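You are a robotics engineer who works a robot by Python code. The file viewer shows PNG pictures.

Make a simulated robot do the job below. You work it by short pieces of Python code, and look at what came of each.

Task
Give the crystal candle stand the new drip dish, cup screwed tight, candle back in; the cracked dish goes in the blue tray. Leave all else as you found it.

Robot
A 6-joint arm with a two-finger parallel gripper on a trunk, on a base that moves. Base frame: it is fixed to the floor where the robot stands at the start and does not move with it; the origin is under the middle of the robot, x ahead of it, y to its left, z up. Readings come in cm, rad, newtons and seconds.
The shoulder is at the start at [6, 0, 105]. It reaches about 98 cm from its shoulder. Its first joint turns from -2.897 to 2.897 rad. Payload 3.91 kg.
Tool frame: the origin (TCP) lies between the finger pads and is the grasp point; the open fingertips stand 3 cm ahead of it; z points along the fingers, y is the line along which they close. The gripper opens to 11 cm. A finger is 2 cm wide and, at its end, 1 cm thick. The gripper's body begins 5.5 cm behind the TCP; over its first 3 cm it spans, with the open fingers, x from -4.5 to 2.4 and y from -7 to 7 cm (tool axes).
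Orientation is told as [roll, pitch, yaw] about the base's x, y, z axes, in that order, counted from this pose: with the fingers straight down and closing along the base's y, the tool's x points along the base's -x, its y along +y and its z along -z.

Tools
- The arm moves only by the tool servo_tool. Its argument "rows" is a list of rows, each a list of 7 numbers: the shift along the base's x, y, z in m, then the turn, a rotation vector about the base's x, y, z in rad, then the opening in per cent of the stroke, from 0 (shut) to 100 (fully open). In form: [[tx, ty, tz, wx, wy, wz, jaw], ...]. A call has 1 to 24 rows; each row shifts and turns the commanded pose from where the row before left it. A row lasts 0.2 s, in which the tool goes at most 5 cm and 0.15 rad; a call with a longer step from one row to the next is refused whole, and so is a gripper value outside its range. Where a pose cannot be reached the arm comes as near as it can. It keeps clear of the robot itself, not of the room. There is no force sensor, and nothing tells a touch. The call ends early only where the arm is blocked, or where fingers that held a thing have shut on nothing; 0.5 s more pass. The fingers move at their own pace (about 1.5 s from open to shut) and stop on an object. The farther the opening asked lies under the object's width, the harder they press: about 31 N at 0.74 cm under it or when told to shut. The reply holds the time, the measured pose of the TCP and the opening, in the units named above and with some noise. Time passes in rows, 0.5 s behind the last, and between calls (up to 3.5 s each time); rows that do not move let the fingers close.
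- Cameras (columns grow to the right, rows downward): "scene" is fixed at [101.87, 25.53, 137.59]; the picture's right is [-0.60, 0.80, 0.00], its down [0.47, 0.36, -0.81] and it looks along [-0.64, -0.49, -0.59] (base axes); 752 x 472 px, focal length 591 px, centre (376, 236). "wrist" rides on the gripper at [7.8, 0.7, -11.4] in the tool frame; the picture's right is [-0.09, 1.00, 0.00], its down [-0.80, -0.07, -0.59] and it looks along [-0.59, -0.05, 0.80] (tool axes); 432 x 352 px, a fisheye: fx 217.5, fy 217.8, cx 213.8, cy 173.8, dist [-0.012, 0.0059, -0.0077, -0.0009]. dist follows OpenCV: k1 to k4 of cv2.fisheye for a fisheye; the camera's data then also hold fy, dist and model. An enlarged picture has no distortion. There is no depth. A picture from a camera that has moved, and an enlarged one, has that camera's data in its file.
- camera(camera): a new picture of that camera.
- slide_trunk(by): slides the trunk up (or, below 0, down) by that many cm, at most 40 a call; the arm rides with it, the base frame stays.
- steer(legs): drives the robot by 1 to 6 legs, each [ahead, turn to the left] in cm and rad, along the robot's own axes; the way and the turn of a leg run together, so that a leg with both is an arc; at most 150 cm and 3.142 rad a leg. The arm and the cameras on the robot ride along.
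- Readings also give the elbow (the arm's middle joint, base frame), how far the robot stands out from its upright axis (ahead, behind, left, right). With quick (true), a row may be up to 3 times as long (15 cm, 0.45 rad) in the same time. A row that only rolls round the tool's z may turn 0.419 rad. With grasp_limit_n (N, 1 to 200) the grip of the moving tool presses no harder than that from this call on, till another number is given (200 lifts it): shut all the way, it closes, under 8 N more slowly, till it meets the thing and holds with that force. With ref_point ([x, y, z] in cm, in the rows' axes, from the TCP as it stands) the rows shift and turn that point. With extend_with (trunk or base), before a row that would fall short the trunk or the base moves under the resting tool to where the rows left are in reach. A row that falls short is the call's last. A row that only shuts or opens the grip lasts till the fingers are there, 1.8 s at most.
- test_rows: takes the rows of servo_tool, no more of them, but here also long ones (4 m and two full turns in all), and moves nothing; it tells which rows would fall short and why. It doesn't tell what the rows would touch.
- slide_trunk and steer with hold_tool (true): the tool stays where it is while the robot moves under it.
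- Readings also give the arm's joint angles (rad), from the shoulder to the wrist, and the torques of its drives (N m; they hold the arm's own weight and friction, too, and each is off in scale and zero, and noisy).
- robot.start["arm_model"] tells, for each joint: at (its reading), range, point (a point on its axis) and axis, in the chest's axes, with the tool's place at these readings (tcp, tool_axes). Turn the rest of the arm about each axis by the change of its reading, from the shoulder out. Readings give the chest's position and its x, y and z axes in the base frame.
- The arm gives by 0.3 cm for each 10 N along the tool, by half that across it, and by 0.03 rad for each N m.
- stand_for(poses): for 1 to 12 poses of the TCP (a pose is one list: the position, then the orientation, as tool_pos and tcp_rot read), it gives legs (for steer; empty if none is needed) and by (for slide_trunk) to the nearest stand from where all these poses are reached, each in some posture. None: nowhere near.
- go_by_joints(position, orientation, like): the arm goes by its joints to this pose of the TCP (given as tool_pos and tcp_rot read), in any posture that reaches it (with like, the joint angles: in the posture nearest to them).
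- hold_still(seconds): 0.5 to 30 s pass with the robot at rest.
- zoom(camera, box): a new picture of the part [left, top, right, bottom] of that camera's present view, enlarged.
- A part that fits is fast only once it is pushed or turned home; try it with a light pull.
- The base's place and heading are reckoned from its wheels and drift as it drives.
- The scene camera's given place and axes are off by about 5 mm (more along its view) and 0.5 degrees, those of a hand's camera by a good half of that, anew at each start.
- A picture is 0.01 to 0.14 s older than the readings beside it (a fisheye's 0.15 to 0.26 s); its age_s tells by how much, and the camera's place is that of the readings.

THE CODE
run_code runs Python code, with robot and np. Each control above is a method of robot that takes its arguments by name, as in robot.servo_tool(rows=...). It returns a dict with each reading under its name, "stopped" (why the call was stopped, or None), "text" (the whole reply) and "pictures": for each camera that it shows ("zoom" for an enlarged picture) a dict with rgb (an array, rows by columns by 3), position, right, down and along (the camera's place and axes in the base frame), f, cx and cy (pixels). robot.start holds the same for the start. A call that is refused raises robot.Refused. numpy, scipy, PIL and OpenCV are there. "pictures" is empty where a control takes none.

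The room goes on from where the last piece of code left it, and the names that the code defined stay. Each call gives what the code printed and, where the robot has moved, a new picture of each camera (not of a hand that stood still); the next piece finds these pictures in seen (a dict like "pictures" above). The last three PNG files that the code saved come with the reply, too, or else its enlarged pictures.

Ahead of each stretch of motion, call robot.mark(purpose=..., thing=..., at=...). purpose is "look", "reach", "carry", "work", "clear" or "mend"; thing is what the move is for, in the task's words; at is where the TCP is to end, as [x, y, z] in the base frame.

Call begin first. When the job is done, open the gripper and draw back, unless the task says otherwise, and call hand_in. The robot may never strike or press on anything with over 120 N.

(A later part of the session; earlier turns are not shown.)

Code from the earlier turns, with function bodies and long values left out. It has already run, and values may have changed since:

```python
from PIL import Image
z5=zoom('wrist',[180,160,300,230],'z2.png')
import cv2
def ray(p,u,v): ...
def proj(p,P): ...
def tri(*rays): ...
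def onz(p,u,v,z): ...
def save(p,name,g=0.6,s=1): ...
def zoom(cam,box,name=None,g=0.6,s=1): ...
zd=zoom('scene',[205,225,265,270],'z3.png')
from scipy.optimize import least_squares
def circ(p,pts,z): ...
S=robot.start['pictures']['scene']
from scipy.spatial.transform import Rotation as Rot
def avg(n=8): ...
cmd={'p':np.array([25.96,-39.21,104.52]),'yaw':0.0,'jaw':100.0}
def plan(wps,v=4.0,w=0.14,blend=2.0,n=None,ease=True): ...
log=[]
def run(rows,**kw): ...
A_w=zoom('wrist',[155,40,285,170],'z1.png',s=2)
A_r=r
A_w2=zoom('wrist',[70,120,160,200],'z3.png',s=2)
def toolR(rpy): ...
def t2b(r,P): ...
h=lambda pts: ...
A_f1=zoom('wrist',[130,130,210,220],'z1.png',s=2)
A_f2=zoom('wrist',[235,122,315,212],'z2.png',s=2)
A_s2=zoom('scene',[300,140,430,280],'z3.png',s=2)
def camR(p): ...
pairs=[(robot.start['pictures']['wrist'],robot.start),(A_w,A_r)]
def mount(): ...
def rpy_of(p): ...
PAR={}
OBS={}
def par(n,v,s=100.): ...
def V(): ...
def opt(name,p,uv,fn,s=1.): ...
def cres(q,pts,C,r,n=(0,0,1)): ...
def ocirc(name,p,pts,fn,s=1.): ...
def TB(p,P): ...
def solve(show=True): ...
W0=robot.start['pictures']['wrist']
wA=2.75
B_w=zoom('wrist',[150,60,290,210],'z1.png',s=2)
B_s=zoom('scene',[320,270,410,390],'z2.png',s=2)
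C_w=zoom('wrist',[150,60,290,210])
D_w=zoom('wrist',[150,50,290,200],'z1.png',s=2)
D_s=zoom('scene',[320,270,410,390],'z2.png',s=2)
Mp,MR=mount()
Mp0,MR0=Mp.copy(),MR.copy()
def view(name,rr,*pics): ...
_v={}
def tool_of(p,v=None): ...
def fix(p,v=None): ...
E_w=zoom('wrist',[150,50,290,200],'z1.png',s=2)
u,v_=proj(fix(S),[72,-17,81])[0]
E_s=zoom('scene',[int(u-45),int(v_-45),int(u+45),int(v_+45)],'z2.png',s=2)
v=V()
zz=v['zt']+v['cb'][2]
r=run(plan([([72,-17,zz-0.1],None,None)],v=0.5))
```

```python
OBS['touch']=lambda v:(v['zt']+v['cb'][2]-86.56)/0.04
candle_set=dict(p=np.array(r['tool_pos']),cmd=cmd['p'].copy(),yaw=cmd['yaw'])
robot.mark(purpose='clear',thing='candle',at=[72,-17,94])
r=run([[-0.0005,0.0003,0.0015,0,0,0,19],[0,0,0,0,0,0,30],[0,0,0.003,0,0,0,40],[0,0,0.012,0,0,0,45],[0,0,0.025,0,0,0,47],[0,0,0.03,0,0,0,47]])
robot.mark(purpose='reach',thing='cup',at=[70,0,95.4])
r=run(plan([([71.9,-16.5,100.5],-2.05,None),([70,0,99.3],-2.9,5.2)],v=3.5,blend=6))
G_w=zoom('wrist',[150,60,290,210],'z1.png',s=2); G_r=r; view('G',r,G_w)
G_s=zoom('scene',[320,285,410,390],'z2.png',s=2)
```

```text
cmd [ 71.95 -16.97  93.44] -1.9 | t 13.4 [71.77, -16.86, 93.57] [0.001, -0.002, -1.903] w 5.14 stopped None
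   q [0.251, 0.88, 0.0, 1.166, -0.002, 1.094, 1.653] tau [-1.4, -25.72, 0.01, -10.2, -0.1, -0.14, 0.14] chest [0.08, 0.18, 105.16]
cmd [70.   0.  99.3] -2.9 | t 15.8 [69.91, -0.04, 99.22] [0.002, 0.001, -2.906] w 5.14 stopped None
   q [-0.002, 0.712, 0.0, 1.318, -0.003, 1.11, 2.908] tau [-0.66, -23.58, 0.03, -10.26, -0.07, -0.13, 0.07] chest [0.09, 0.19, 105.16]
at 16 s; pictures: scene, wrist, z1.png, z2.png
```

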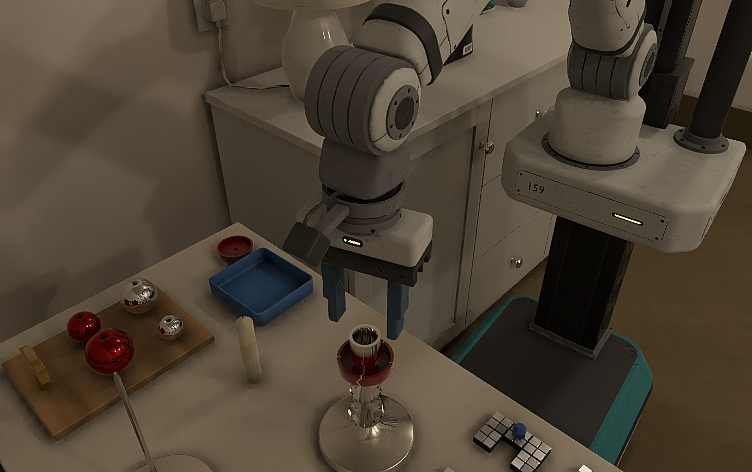

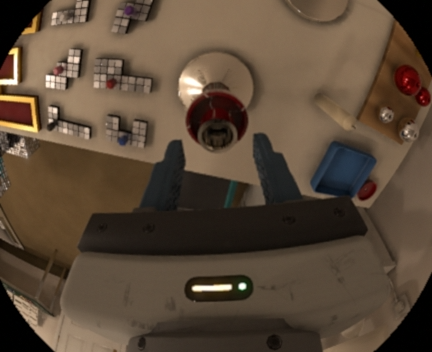

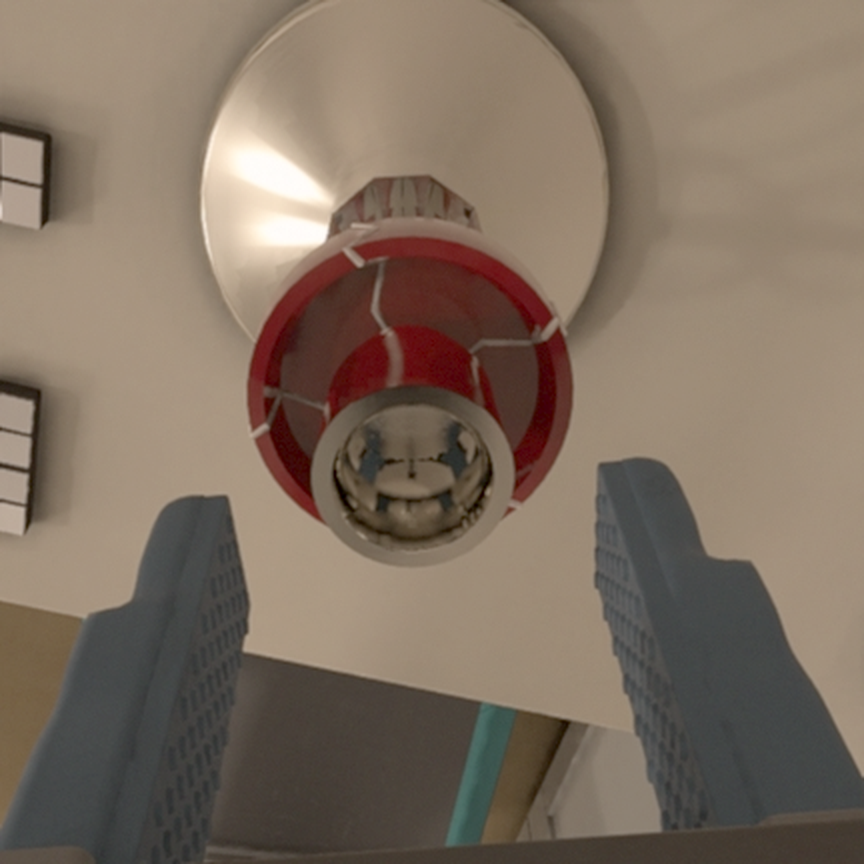

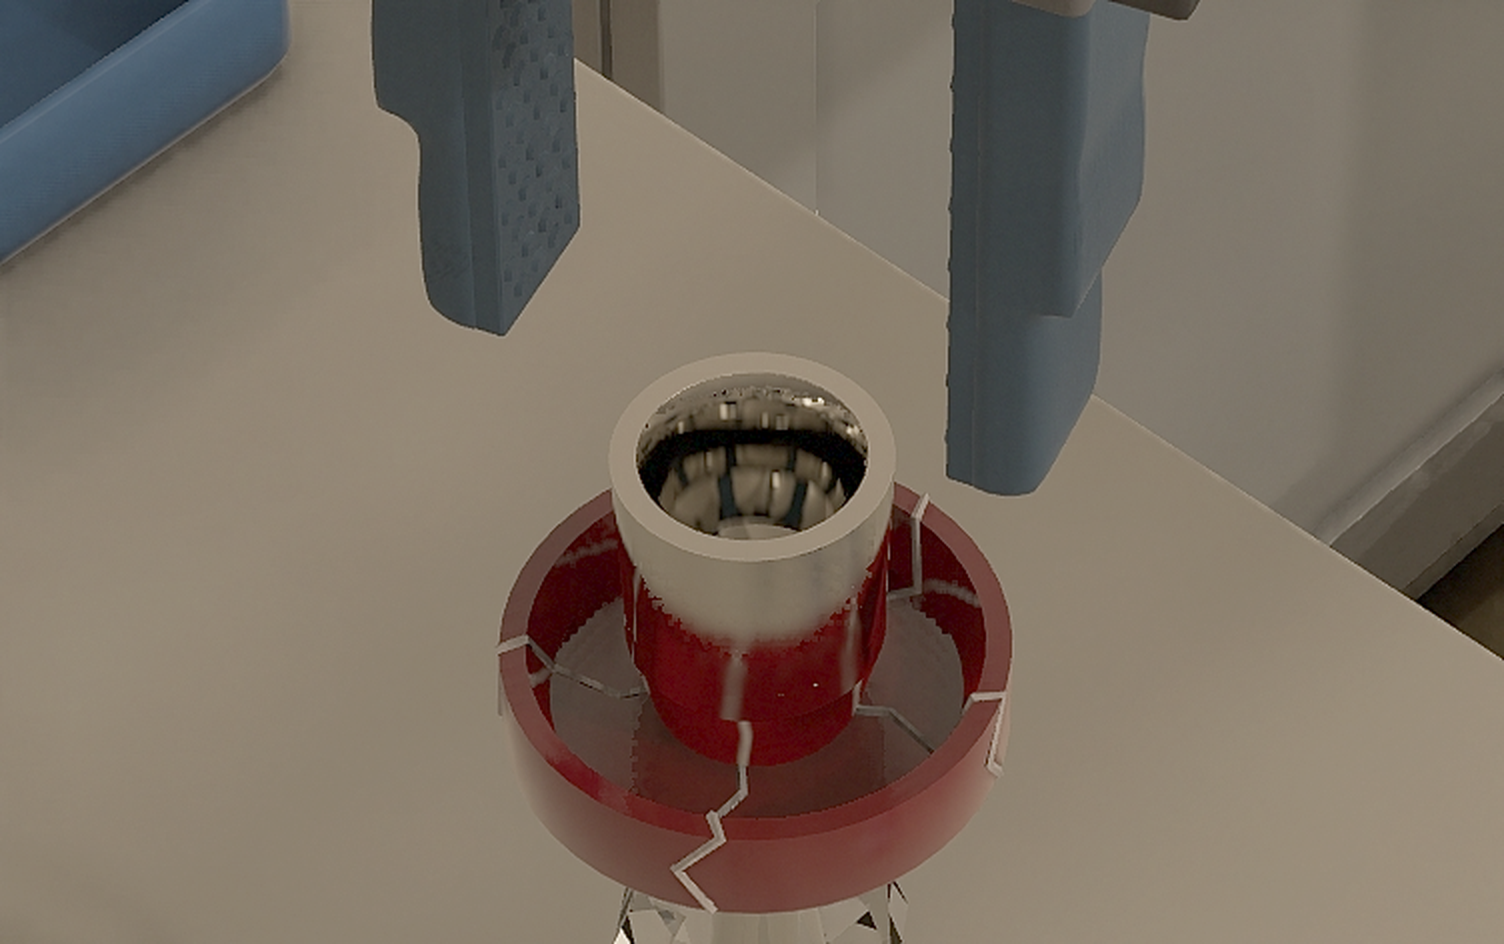

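```python
from scipy.ndimage import map_coordinates,gaussian_filter
def edges(p,C,r,ang=None,rng=4,n=(0,0,1),sig=0.8,draw=None):
    """strongest colour edge near the projected circle; ang = angles (deg, base azimuth)"""
    q=fix(p); ang=np.radians(np.arange(0,360,10) if ang is None else np.array(ang,float))
    n=np.array(n,float);a=np.array([1,0,0])-n*n[0];a/=np.linalg.norm(a);b=np.cross(n,a)
    f=lambda t:proj(q,np.array(C)+r*(np.outer(np.cos(t),a)+np.outer(np.sin(t),b)))
    P=f(ang);T=f(ang+1e-3)-P;T/=np.linalg.norm(T,axis=1)[:,None];N=np.c_[T[:,1],-T[:,0]]
    im=gaussian_filter((p['rgb']/255.)**0.6,(sig,sig,0)); s=np.arange(-rng,rng+.01,0.1); out=[]
    for pp,nn in zip(P,N):
        L=pp+np.outer(s,nn)
        if L.min()<1 or L[:,0].max()>im.shape[1]-2 or L[:,1].max()>im.shape[0]-2: continue
        g=lambda L:np.stack([map_coordinates(im[...,c],[L[:,1]-.5,L[:,0]-.5],order=1) for c in range(3)],1)
        d=np.linalg.norm(g(L+.6*nn)-g(L-.6*nn),axis=1);i=d.argmax()
        if 0<i<len(s)-1 and d[i]>0.015: out.append(L[i])
    return np.array(out)
def rfit(p,pts,z,r=None,n=(0,0,1),c0=None):
    q=fix(p); c=c0 if c0 is not None else circ(q,pts,z)[0]
    x0=[*c] if r else [*c,circ(q,pts,z)[1]]
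    fn=lambda x:cres(q,pts,[x[0],x[1],z],r or x[2],n)
    s=least_squares(fn,x0,loss='cauchy',f_scale=0.4); res=fn(s.x)
    return s.x,np.abs(res)<0.8
def overlay(p,name,circs=(),pts=(),s=2):
    q=fix(p); im=np.array(Image.fromarray((255*(p['rgb']/255.)**0.6).astype(np.uint8)).resize((p['rgb'].shape[1]*s,p['rgb'].shape[0]*s),Image.LANCZOS))
    t=np.radians(np.arange(0,360,5))
    for C,r_ in circs:
        for u,w in proj(q,np.array(C)+r_*np.c_[np.cos(t),np.sin(t),0*t]): cv2.circle(im,(int(u*s),int(w*s)),1,(0,255,0),-1)
    for u,w in pts: cv2.circle(im,(int(u*s),int(w*s)),2,(0,200,255),-1)
    Image.fromarray(im).save(name)
ocirc('G_foot',G_w,h([(202,195),(235,70),(305,3),(500,3),(572,70),(608,190),(570,315),(250,335)]),lambda v:([*v['st'],v['zf']],v['rf']),1.5)
ocirc('G_dish',G_w,h([(247,395),(295,282),(410,236),(520,277),(573,390),(548,475),(320,520),(270,470)]),lambda v:([*v['st'],v['zd']],v['rd']),.7)
ocirc('G_cup',G_w,h([(311,478),(340,411),(413,385),(485,409),(515,474),(485,540),(413,567),(342,543)]),lambda v:([*v['st'],v['zc']],v['rc']),.7)
opt('Gf',G_w,h([(228,494),(599,463)]),lambda v:TB(G_w,[[v['hw'],-2.57-v['e'],v['L']],[v['hw'],2.57+v['e'],v['L']]]),1)
opt('Gs',G_s,h([(502,337),(580,226),(947,477)]),lambda v:TB(G_w,[[v['hw'],2.57+v['e'],v['L']],[-v['hw'],2.57+v['e'],v['L']],[v['hw'],-2.57-v['e'],v['L']]]),1.5)
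solve(['st','zt','cb','L','TG','zc','zd','rd','rc','wp','wr'])
v=V()
e1=edges(G_s,[*v['st'],v['zc']],v['rc']); x,ok=rfit(G_s,e1,v['zc']); print(x,ok.sum(),len(ok))
e2=edges(G_w,[*v['st'],v['zc']],v['rc'],rng=3); x,ok2=rfit(G_w,e2,v['zc']); print(x,ok2.sum(),len(ok2))
e3=edges(G_s,[*v['st'],v['zc']],1.3); x,ok3=rfit(G_s,e3,v['zc']); print(x,ok3.sum(),len(ok3))
overlay(G_s,'z1.png',[([*v['st'],z],r_) for z,r_ in ((v['zc']-2.8,v['rc']),(v['zd']-0.85,1.25),(v['zd']-1.4,v['rd']))],np.r_[e1[ok],e3[ok3]])
```

```text
wp [-0.429, -0.244, -0.1308] +- [0.022, 0.101, 0.139]
wr [-0.002, -0.0001, 0.0058] +- [0.001, 0.001, 0.001]
L [2.8244] +- [0.167]
st [70.0173, -0.0002] +- [0.021, 0.021]
zd [91.8684] +- [0.172]
rd [2.94] +- [0.007]
zc [94.8712] +- [0.17]
rc [1.6109] +- [0.005]
cb [-0.0963, -0.0142, 8.3164] +- [0.019, 0.016, 0.172]
zt [78.2176] +- [0.175]
TG [69.8751, -0.0341, 99.2277, 0.0017, 0.0008, -2.906] +- [0.025, 0.023, 0.03, 0.001, 0.001, 0.001]
{'LLo': 0.9, 'Af1': 0.3, 'Af2': 0.6, 'W0f': 0.9, 'As': 0.8, 'S0': 0.4, 's_foot': 0.9, 's_dish': 0.6, 's_cup': 1.0, 'A_foot': 0.4, 'A_dish': 0.6, 'A_cup': 0.6, 's_wick': 0.9, 'A_wick': 0.4, 's_nd': 0.6, 's_nh': 0.5, 'A_nh': 0.4, '0_nh': 0.4, 's_co': 0.2, 'A_co': 0.6, '0_co': 0.9, 'B_foot': 0.7, 'B_dish': 0.5, 'B_cup': 0.4, 'B_wick': 0.8, 'Bf': 0.2, 'Bs': 1.1, 'D_foot': 1.3, 'D_dish': 1.0, 'D_cup': 0.9, 'Df': 0.3, 'Ds': 1.2, 'D_cb': 0.9, 'Ds_cb': 0.8, 's_ndb': 0.5, 'zt': 0.9, 'Es_cb': 0.4, 'Es': 0.2, 'touch': 0.6, 'G_foot': 0.6, 'G_dish': 0.7, 'G_cup': 0.7, 'Gf': 0.3, 'Gs': 0.8}
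[69.999 -0.003  1.606] 34 36
[70.012  0.007  1.602] 32 33
[70.002 -0.002  1.292] 32 36
at 16 s; pictures: z1.png
```

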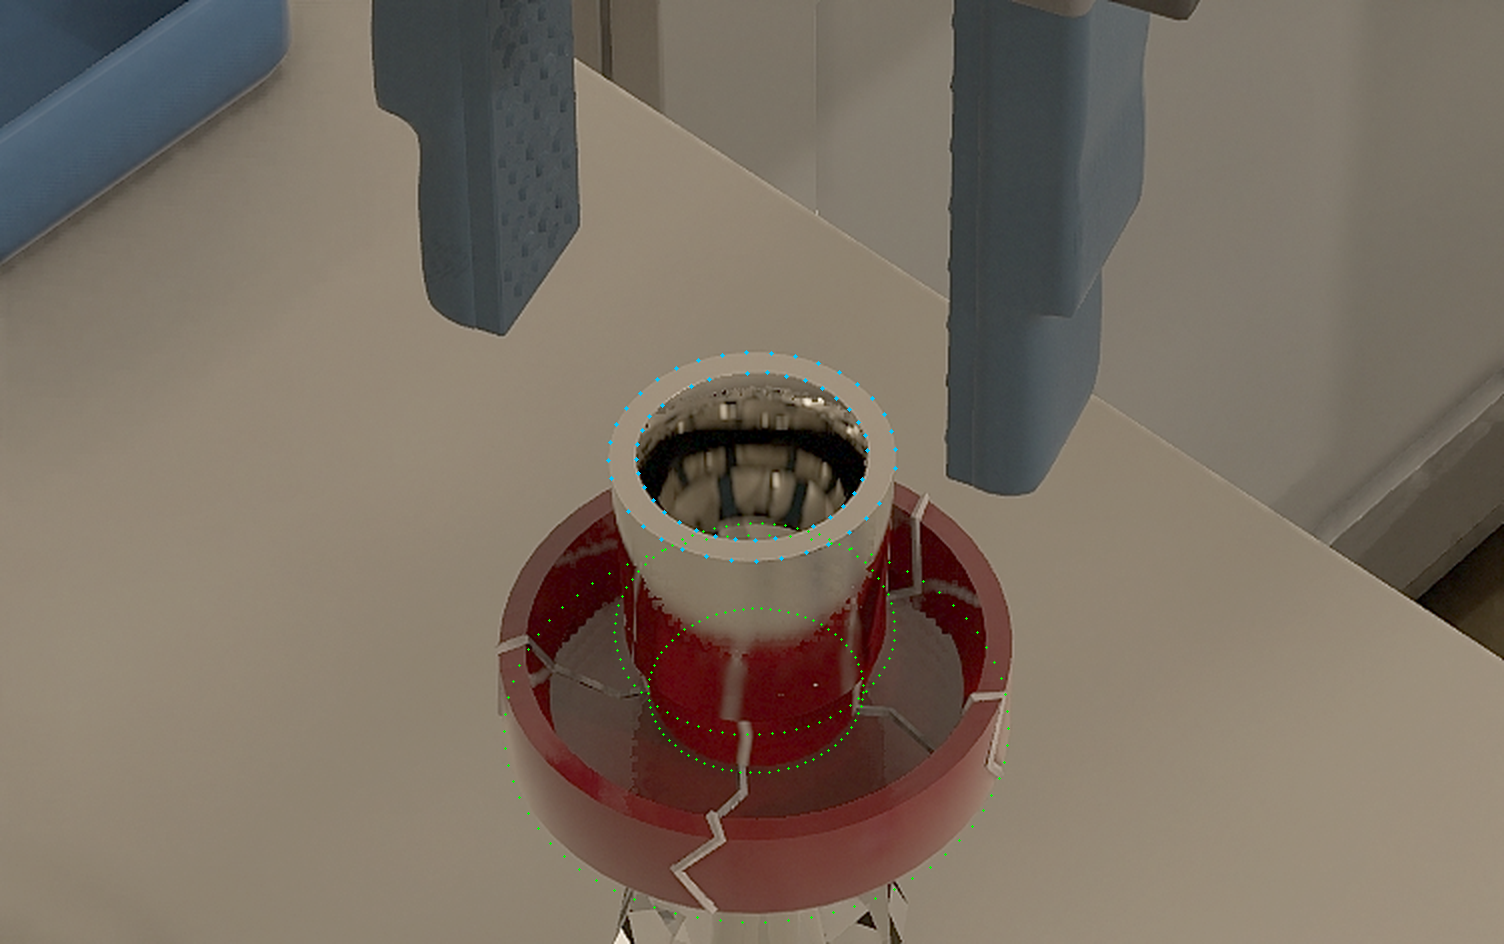

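```python
ocirc('s_cup',G_s,e1[ok],lambda v:([*v['st'],v['zc']],v['rc']),1)
r=run(plan([([70.09,0.03,95.5],None,4.2)],v=1.8))
WB=[160,95,280,225]; SB=[320,300,410,400]
H_w=zoom('wrist',WB,'z1.png',s=2); H_r=r; view('H',r,H_w)
H_s=zoom('scene',SB,'z2.png',s=2)
def wcup(p,z,r_=1.605,c=None,rng=4,ang=None):
    v=V(); c=v['st'] if c is None else c
    e=edges(p,[*c,z],r_,rng=rng,ang=ang); x,ok=rfit(p,e,z)
    e=edges(p,[*x[:2],z],x[2],rng=2,ang=ang); x,ok=rfit(p,e,z)
    return x,e[ok]
x,e=wcup(H_w,v['zc']); print(x,len(e)); print('cup - tool',x[:2]-np.array(r['tool_pos'][:2]))
```

```text
cmd [70.09  0.03 95.5 ] -2.9 | t 16.9 [70.17, 0.16, 95.56] [0.002, -0.001, -2.906] w 4.19 stopped None
   q [-0.002, 0.757, 0.0, 1.344, -0.003, 1.04, 2.908] tau [-1.22, -24.18, 0.0, -9.46, -0.14, -0.31, 0.13] chest [0.08, 0.19, 105.16]
[70.007  0.009  1.589] 5
cup - tool [-0.163 -0.151]
at 17 s; pictures: scene, wrist, z1.png, z2.png
```

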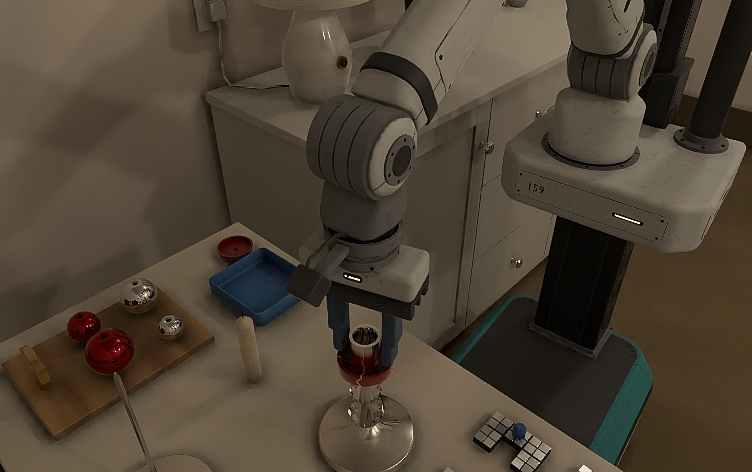

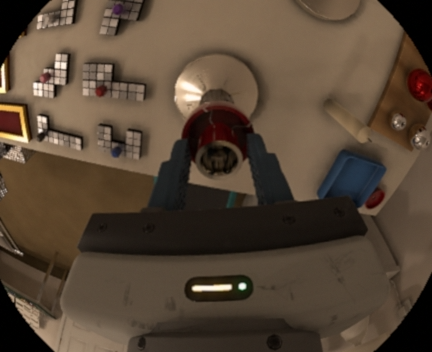

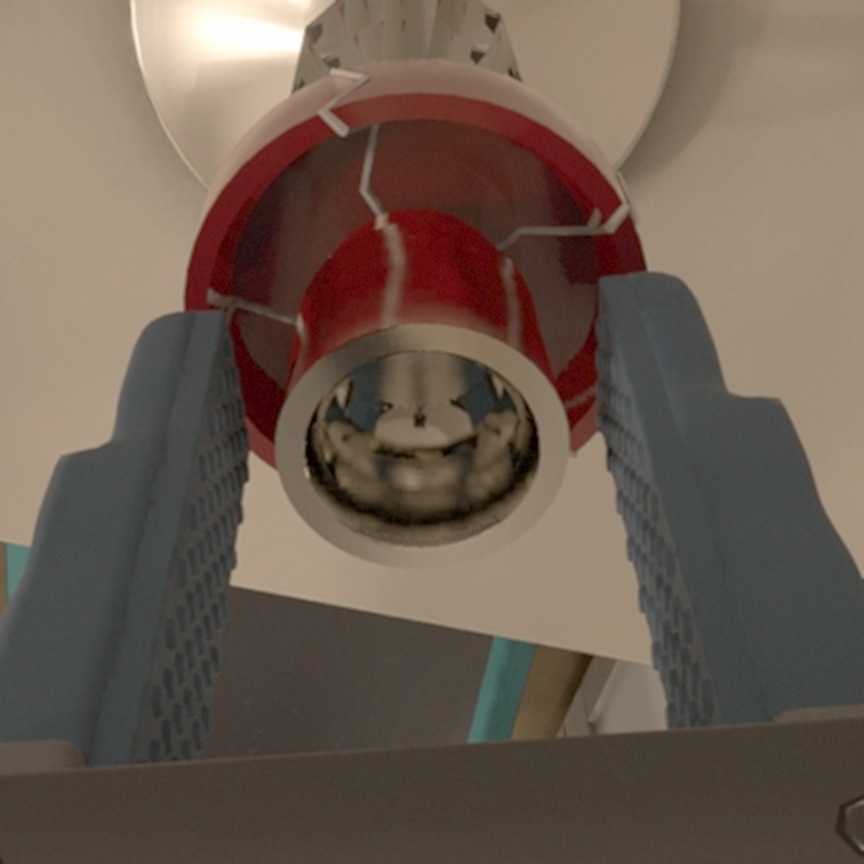

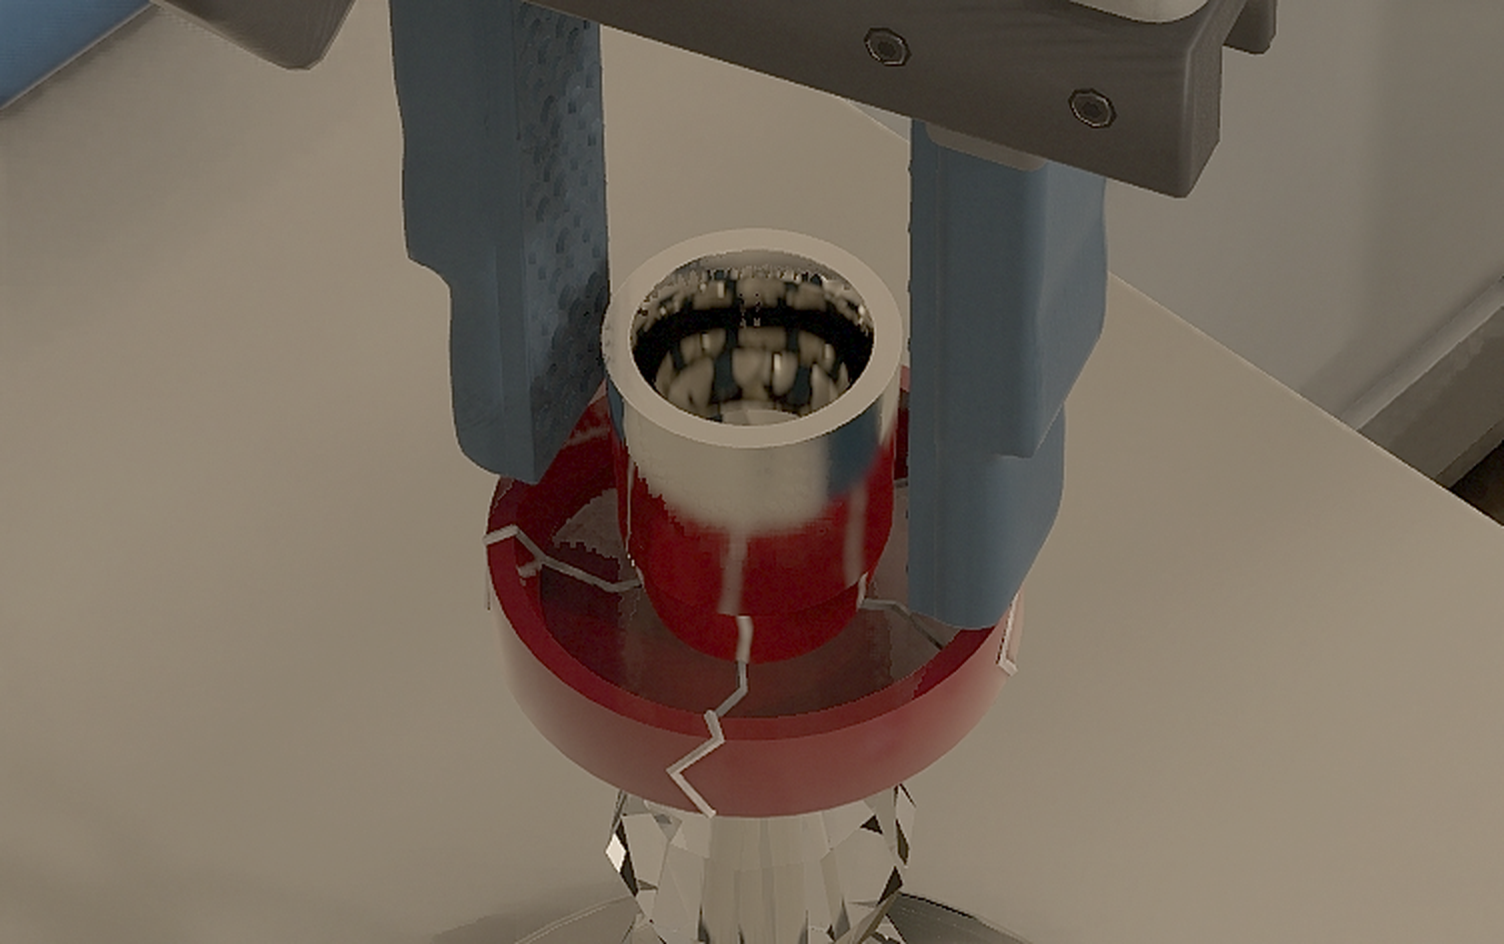

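```python
ocirc('H_cup',H_w,h([(274,450),(318,360),(420,323),(525,356),(570,440),(530,530),(425,571),(320,535)]),lambda v:([*v['st'],v['zc']],v['rc']),.9)
ocirc('H_dish',H_w,h([(185,305),(240,172),(415,94),(580,160),(647,268),(575,453),(272,468)]),lambda v:([*v['st'],v['zd']],v['rd']),1)
opt('Hs',H_s,h([(535,487),(909,613)]),lambda v:TB(H_w,[[v['hw'],2.1+v['e'],v['L']],[v['hw'],-2.1-v['e'],v['L']]]),1.5)
solve(['st','TH','zc'])
v=V(); x,e=wcup(H_w,v['zc']); print(x,len(e))
```

```text
st [70.0647, 0.0362] +- [0.019, 0.019]
zc [94.893] +- [0.169]
TH [70.0239, 0.0594, 95.6102, 0.0021, -0.0009, -2.906] +- [0.023, 0.02, 0.029, 0.001, 0.001, 0.001]
{'LLo': 0.7, 'Af1': 0.5, 'Af2': 0.8, 'W0f': 1.3, 'As': 0.7, 'S0': 0.4, 's_foot': 1.0, 's_dish': 0.5, 's_cup': 0.4, 'A_foot': 0.4, 'A_dish': 0.7, 'A_cup': 0.7, 's_wick': 0.3, 'A_wick': 0.4, 's_nd': 0.6, 's_nh': 0.5, 'A_nh': 0.5, '0_nh': 0.2, 's_co': 0.2, 'A_co': 0.6, '0_co': 0.8, 'B_foot': 0.7, 'B_dish': 0.4, 'B_cup': 0.5, 'B_wick': 0.4, 'Bf': 0.8, 'Bs': 0.9, 'D_foot': 1.4, 'D_dish': 1.1, 'D_cup': 1.0, 'Df': 1.0, 'Ds': 1.2, 'D_cb': 0.9, 'Ds_cb': 0.8, 's_ndb': 0.4, 'zt': 0.9, 'Es_cb': 0.4, 'Es': 0.4, 'touch': 0.6, 'G_foot': 0.7, 'G_dish': 0.6, 'G_cup': 0.7, 'Gf': 0.9, 'Gs': 0.8, 'H_cup': 1.4, 'H_dish': 1.2, 'Hs': 3.7}
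[70.109  0.052  1.599] 30
at 17 s; pictures: none, as the robot has not moved
```

```python
H_w2=zoom('wrist',WB,'z1.png',s=2); H_w2['view']='H'
print(H_w2['position'],H_w['position'],H_w2['age_s'],H_w['age_s'])
print(wcup(H_w2,v['zc'])[0],wcup(H_w,v['zc'])[0])
H_s2=zoom('scene',SB,'z2.png',s=2,g=0.45)
print(OBS['Hs'](V()))
```

```text
[ 77.88   1.38 106.98] [ 77.88   1.38 106.98] 0.238 0.238
[70.109  0.052  1.598] [70.109  0.052  1.599]
[ 0.748 -4.928  0.289 -5.391]
at 17 s; pictures: z1.png, z2.png
```

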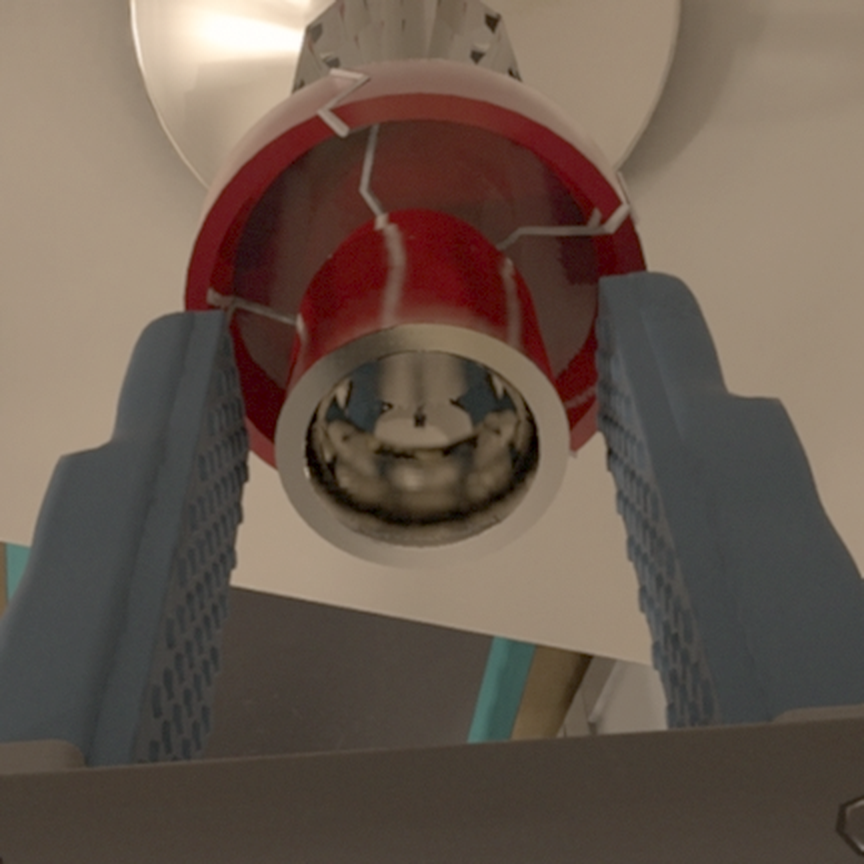

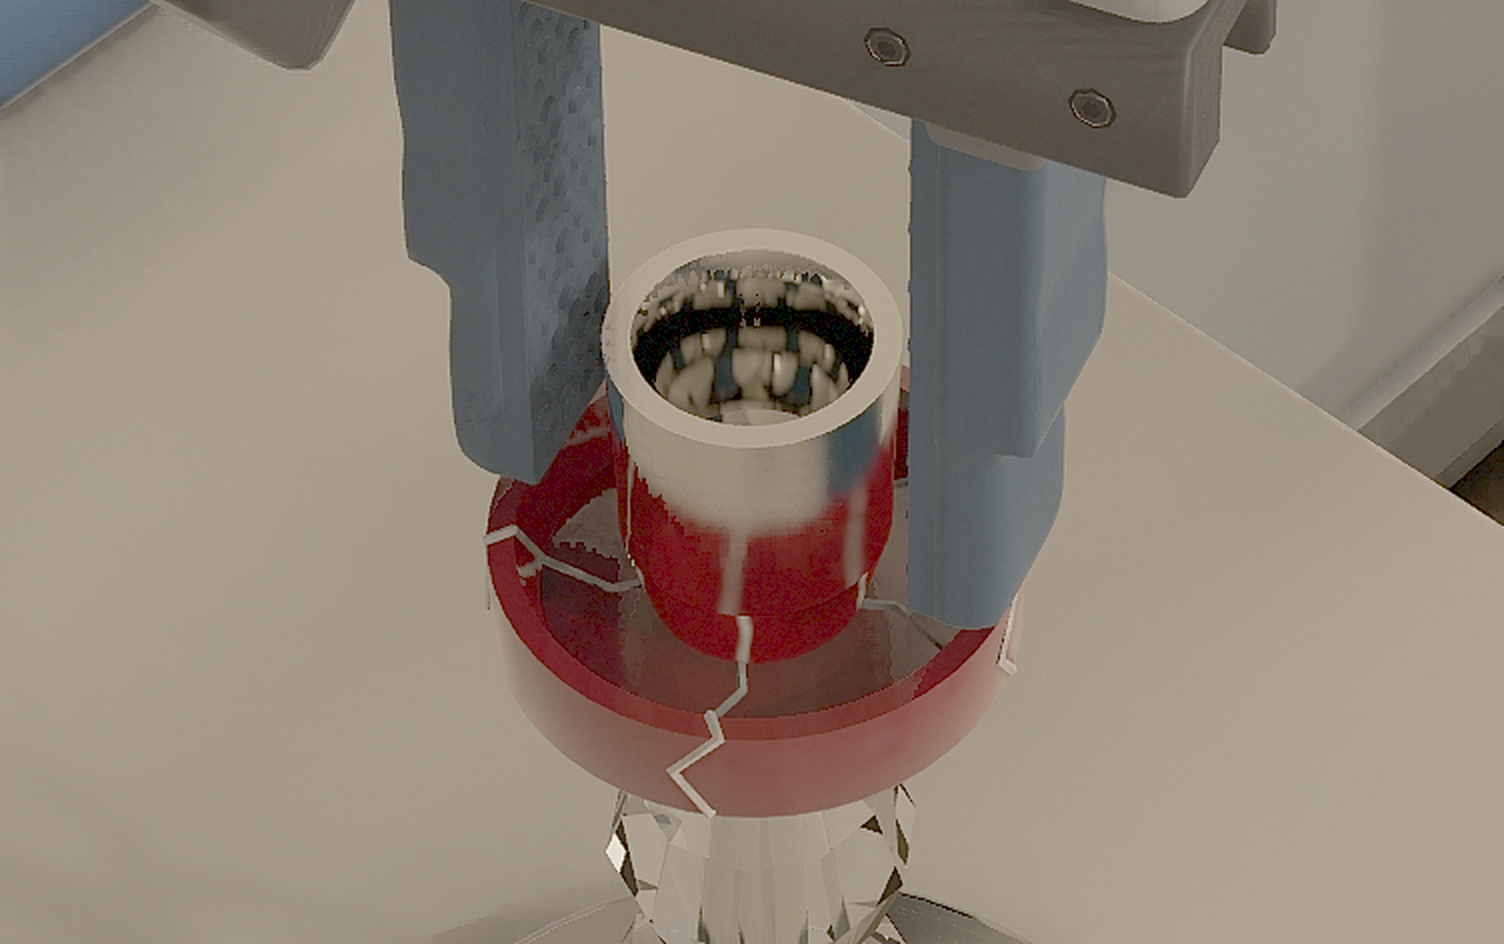

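```python
def still(name,n=1):
    rs=[robot.hold_still(seconds=0.5) for _ in range(n)]
    rr=dict(rs[-1]); rr['tool_pos']=np.mean([a['tool_pos'] for a in rs],0); rr['tcp_rot']=np.mean([a['tcp_rot'] for a in rs],0)
    print('still',rr['time'],rr['tool_pos'],rr['tcp_rot'],rr['width'],rr['joint torques'])
    view(name,rr); return rr
def wz(name,box,f=None,s=2,g=0.6):
    p=zoom('wrist',box,f,g=g,s=s); p['view']=name; return p
rr=still('H'); H_w=wz('H',WB,'z1.png'); H_s=zoom('scene',SB,'z2.png',s=2,g=0.45)
for c,r_ in log: print(r_['time'],np.array(r_['tool_pos'])-c['p'])
```

```text
still 17.4 [70.15  0.16 95.58] [ 0.002 -0.001 -2.906] 4.19 [-1.05, -24.48, 0.18, -9.77, -0.13, -0.23, 0.11]
3.6 [ 0.03  0.06 -0.14]
5.1 [-0.02  0.08 -0.12]
6.4 [ 0.02  0.04 -0.03]
7.9 [-0.02  0.   -0.04]
10.6 [-0.04  0.13  0.  ]
11.6 [-0.13  0.07  0.28]
13.4 [-0.18  0.11  0.13]
15.8 [-0.09 -0.04 -0.08]
16.9 [0.08 0.13 0.06]
at 17 s; pictures: scene, wrist, z1.png, z2.png
```

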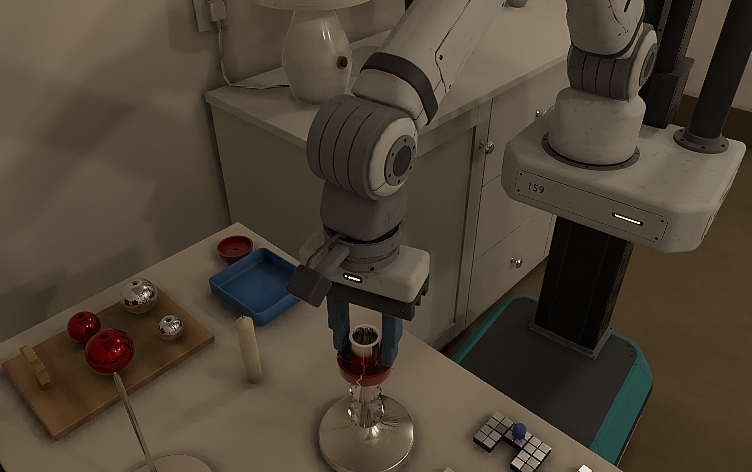

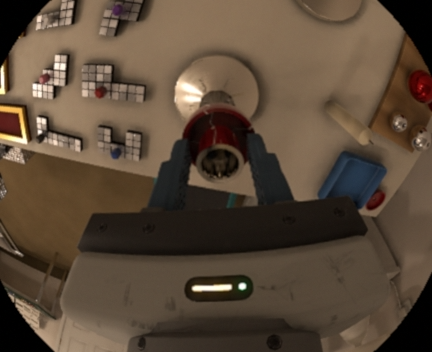

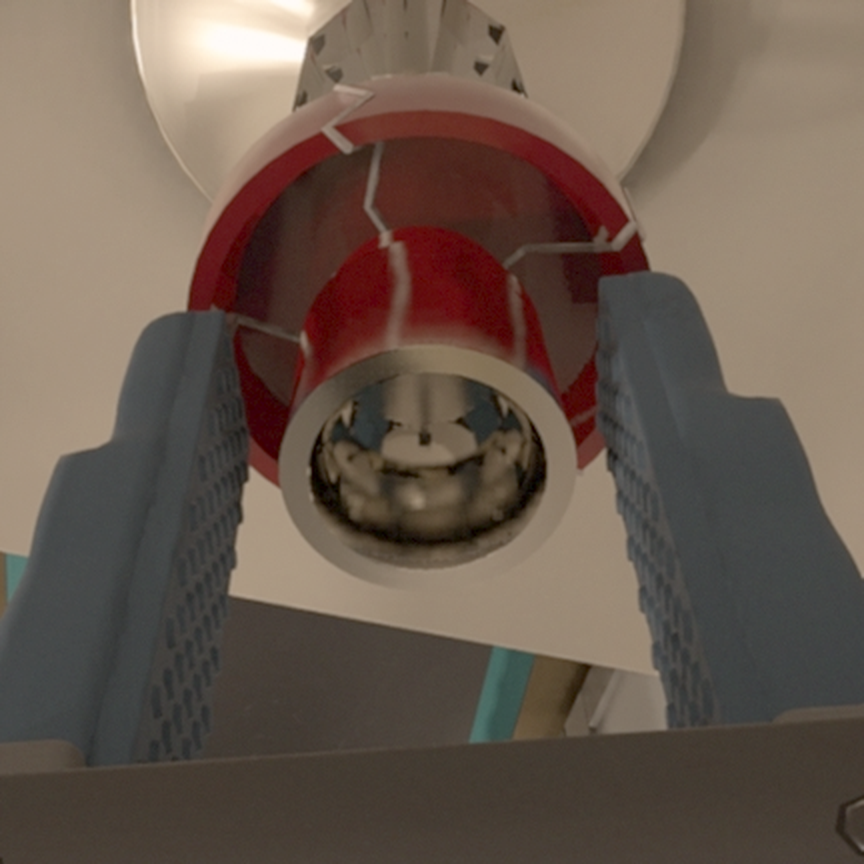

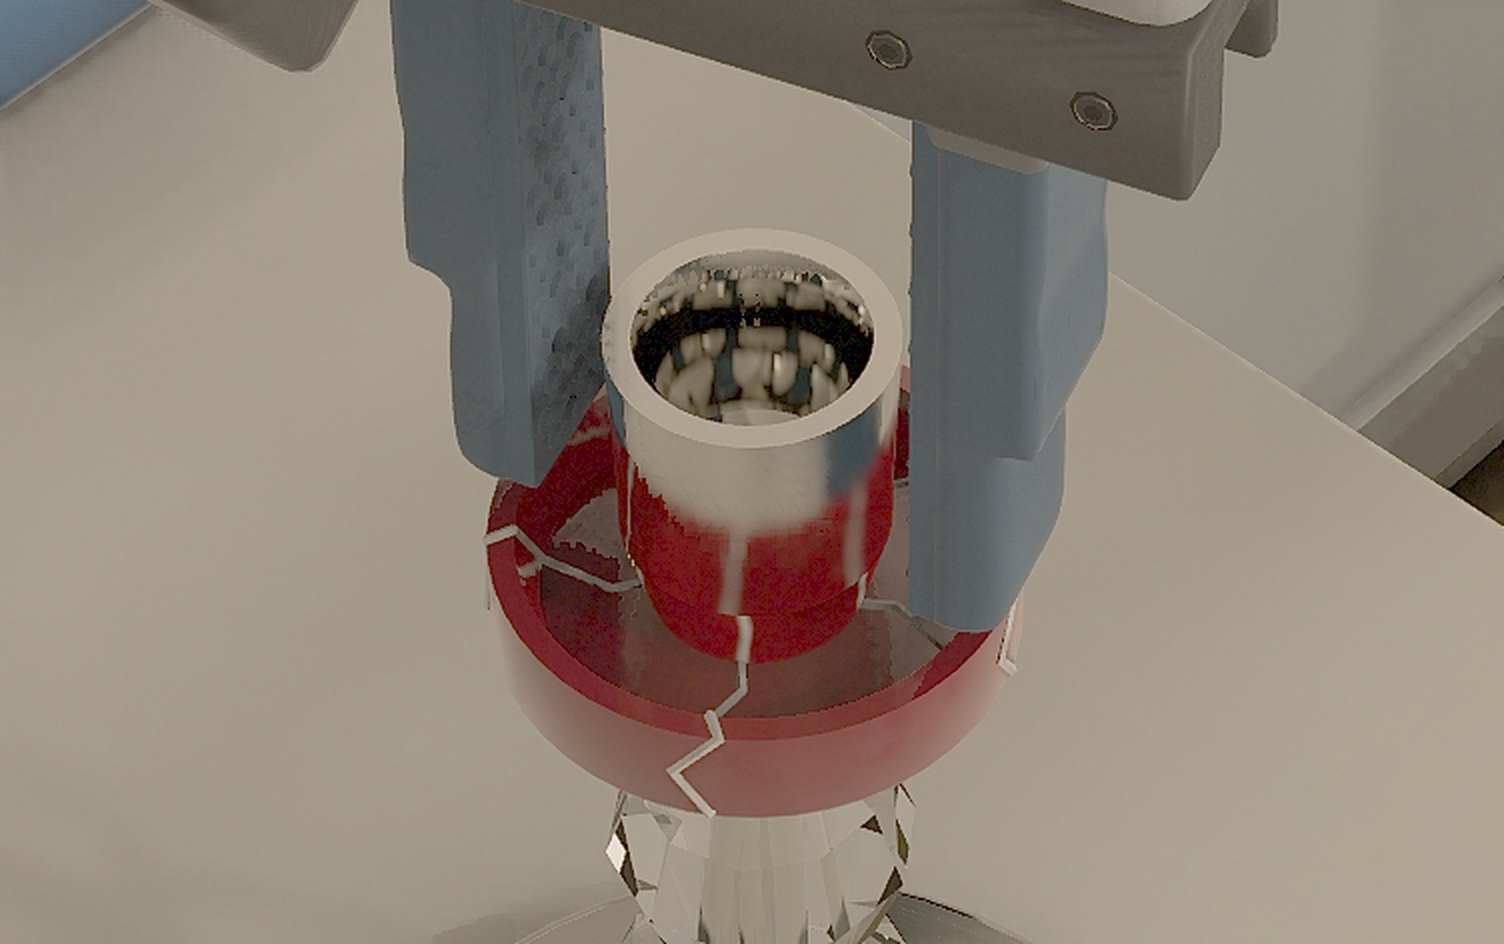

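```python
for n in 'ABDG':
    par('T'+n+'s',PAR['T'+n][1],np.array([.04]*3+[.001]*3)); PAR['T'+n][2]=np.array([.2]*3+[.003,.003,.02 if n in 'AG' else .002])
vw=lambda n:{'view':n}
opt('As',A_s2,h([(748,864)]),lambda v:TB(vw('As'),[[0,wA+0.95,v['Lo']]]),np.array([1,2.5]))
opt('Bs',B_s,h([(758,483)]),lambda v:TB(vw('Bs'),[[0,1.8+0.95,v['Lo']]]),np.array([1,2.5]))
opt('Ds',D_s,h([(743,137)]),lambda v:TB(vw('Ds'),[[0,1.01+0.95,v['Lo']]]),np.array([1,2.5]))
ocirc('Ds_cb',D_s,h([(661,375),(690,412),(745,427),(800,410),(828,375)]),lambda v:(TB(vw('Ds'),v['cb'])[0],v['rcan']),1)
opt('Gs',G_s,h([(502,337),(580,226),(947,477)]),lambda v:TB(vw('Gs'),[[v['hw'],2.57+v['e'],v['L']],[-v['hw'],2.57+v['e'],v['L']],[v['hw'],-2.57-v['e'],v['L']]]),1.5)
ocirc('H_cup',H_w,h([(278,472),(323,382),(425,345),(531,378),(577,463),(536,553),(430,593),(325,557)]),lambda v:([*v['st'],v['zc']],v['rc']),.9)
ocirc('H_dish',H_w,h([(189,305),(244,189),(420,111),(586,177),(650,270),(582,470),(276,486)]),lambda v:([*v['st'],v['zd']],v['rd']),1)
opt('Hs',H_s,h([(536,489),(910,616)]),lambda v:TB(H_w,[[v['hw'],2.1+v['e'],v['L']],[v['hw'],-2.1-v['e'],v['L']]]),1.5)
solve(False)
v=V(); x,e=wcup(H_w,v['zc']); print(x,len(e))
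ocirc('H_cup',H_w,e,lambda v:([*v['st'],v['zc']],v['rc']),.9)
solve(); v=V()
```

```text
{'LLo': 0.7, 'Af1': 0.2, 'Af2': 0.6, 'W0f': 0.8, 'As': 0.5, 'S0': 0.3, 's_foot': 0.8, 's_dish': 0.6, 's_cup': 0.4, 'A_foot': 0.3, 'A_dish': 0.5, 'A_cup': 0.6, 's_wick': 0.9, 'A_wick': 0.2, 's_nd': 0.7, 's_nh': 0.5, 'A_nh': 0.3, '0_nh': 0.3, 's_co': 0.2, 'A_co': 0.4, '0_co': 0.7, 'B_foot': 0.6, 'B_dish': 0.3, 'B_cup': 0.5, 'B_wick': 0.5, 'Bf': 0.3, 'Bs': 0.0, 'D_foot': 1.1, 'D_dish': 0.6, 'D_cup': 0.5, 'Df': 0.3, 'Ds': 1.0, 'D_cb': 0.7, 'Ds_cb': 0.3, 's_ndb': 0.5, 'zt': 0.9, 'Es_cb': 0.3, 'Es': 0.1, 'touch': 0.4, 'G_foot': 0.4, 'G_dish': 0.6, 'G_cup': 0.5, 'Gf': 0.1, 'Gs': 0.4, 'H_cup': 0.6, 'H_dish': 1.0, 'Hs': 0.6}
[70.097  0.064  1.608] 30
sp [0.0888, 0.2442, -1.2456] +- [0.066, 0.151, 0.157]
sr [-0.0035, -0.0019, 0.0004] +- [0.001, 0.001, 0.001]
wp [-0.431, -0.2514, -0.1468] +- [0.028, 0.101, 0.139]
wr [-0.0028, 0.0003, 0.0025] +- [0.002, 0.002, 0.002]
L [2.8254] +- [0.168]
hw [0.9592] +- [0.014]
e [0.0938] +- [0.009]
Lo [2.7887] +- [0.168]
st [70.0891, 0.0659] +- [0.035, 0.03]
zf [79.3365] +- [0.198]
rf [5.5276] +- [0.021]
zd [92.0031] +- [0.175]
rd [2.929] +- [0.008]
zc [95.0024] +- [0.172]
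rc [1.6079] +- [0.005]
wick [70.0721, 0.0492, 103.4524] +- [0.039, 0.036, 0.171]
nd [55.2866, -38.8737] +- [0.052, 0.064]
znd [79.4321] +- [0.179]
znh [78.6168] +- [0.18]
corner [49.0078, -45.3156, 78.0595] +- [0.108, 0.126, 0.193]
T0 [25.9735, -39.213, 104.5401, -0.0001, 0.0005, 0.0] +- [0.039, 0.039, 0.037, 0.001, 0.001, 0.001]
TA [69.582, -0.3164, 108.8492, -0.0001, 0.0043, -0.9063] +- [0.058, 0.038, 0.07, 0.002, 0.002, 0.003]
TB [69.9497, 0.0268, 101.1414, -0.0032, 0.0045, -0.9] +- [0.052, 0.036, 0.057, 0.002, 0.002, 0.002]
TC [70.03, 0.02, 101.07, 0.005, 0.005, -0.899] +- [0.04, 0.04, 0.04, 0.001, 0.001, 0.001]
TD [70.1103, 0.0418, 105.6999, 0.0068, 0.0045, -0.899] +- [0.057, 0.044, 0.08, 0.002, 0.002, 0.002]
cb [-0.0794, -0.0152, 8.3482] +- [0.021, 0.017, 0.173]
rcan [1.0512] +- [0.012]
zt [78.1945] +- [0.176]
TE [71.9199, -16.8657, 87.1155, 0.0038, -0.0051, -1.897] +- [0.034, 0.031, 0.035, 0.001, 0.001, 0.001]
TG [69.9434, 0.0127, 99.3306, 0.0011, 0.0, -2.9059] +- [0.038, 0.031, 0.056, 0.002, 0.002, 0.02]
TH [70.154, 0.1445, 95.5707, 0.0021, -0.0007, -2.906] +- [0.027, 0.026, 0.032, 0.001, 0.001, 0.001]
TAs [69.4393, -0.3681, 108.8725, -0.003, 0.004, -0.9001] +- [0.034, 0.032, 0.037, 0.001, 0.001, 0.001]
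TBs [69.8921, 0.0096, 100.9786, -0.003, 0.004, -0.9] +- [0.033, 0.03, 0.037, 0.001, 0.001, 0.001]
TDs [70.0278, -0.0154, 105.9235, 0.005, 0.005, -0.899] +- [0.032, 0.028, 0.035, 0.001, 0.001, 0.001]
TGs [69.8655, -0.0116, 99.2359, 0.0019, 0.0009, -2.906] +- [0.03, 0.028, 0.033, 0.001, 0.001, 0.001]
{'LLo': 0.7, 'Af1': 0.2, 'Af2': 0.6, 'W0f': 0.8, 'As': 0.5, 'S0': 0.3, 's_foot': 0.8, 's_dish': 0.7, 's_cup': 0.4, 'A_foot': 0.3, 'A_dish': 0.5, 'A_cup': 0.6, 's_wick': 0.9, 'A_wick': 0.2, 's_nd': 0.7, 's_nh': 0.5, 'A_nh': 0.3, '0_nh': 0.3, 's_co': 0.2, 'A_co': 0.4, '0_co': 0.7, 'B_foot': 0.6, 'B_dish': 0.3, 'B_cup': 0.4, 'B_wick': 0.5, 'Bf': 0.3, 'Bs': 0.1, 'D_foot': 1.1, 'D_dish': 0.6, 'D_cup': 0.5, 'Df': 0.3, 'Ds': 1.0, 'D_cb': 0.7, 'Ds_cb': 0.3, 's_ndb': 0.5, 'zt': 0.9, 'Es_cb': 0.3, 'Es': 0.1, 'touch': 0.4, 'G_foot': 0.4, 'G_dish': 0.6, 'G_cup': 0.5, 'Gf': 0.2, 'Gs': 0.4, 'H_cup': 0.3, 'H_dish': 1.1, 'Hs': 0.6}
at 17 s; pictures: none, as the robot has not moved
```

```python
r=run([[-0.0006,-0.0007,-0.0005,0,0,0,34],[0,0,0,0,0,0,0],[0,0,0,0,0,0,0]],grasp_limit_n=200)
I_s=zoom('scene',SB,'z1.png',s=2,g=0.45)
robot.mark(purpose='work',thing='cup',at=[70.09,0.07,95.6])
r=run([[0,0,0,0,0,a,0] for a in (0.05,0.1,0.15,0.15,0.1,0.05)])
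J_s=zoom('scene',SB,'z2.png',s=2,g=0.45)
```

```text
cmd [70.03 -0.04 95.45] -2.9 | t 18.2 [70.09, -0.07, 95.43] [0.002, 0.001, -2.906] w 2.95 stopped None
   q [0.0, 0.756, 0.0, 1.349, -0.003, 1.035, 2.908] tau [-1.25, -22.83, 0.04, -9.15, -0.19, -0.13, 0.14] chest [0.06, 0.18, 105.16]
cmd [70.03 -0.04 95.45] -2.3 | t 19.8 [70.09, -0.09, 95.44] [0.002, 0.0, -2.298] w 2.95 stopped None
   q [0.0, 0.754, 0.0, 1.353, -0.003, 1.033, 2.302] tau [-2.69, -23.51, 0.03, -8.58, 0.25, 0.06, 0.11] chest [0.08, 0.16, 105.16]
at 20 s; pictures: scene, wrist, z1.png, z2.png
```

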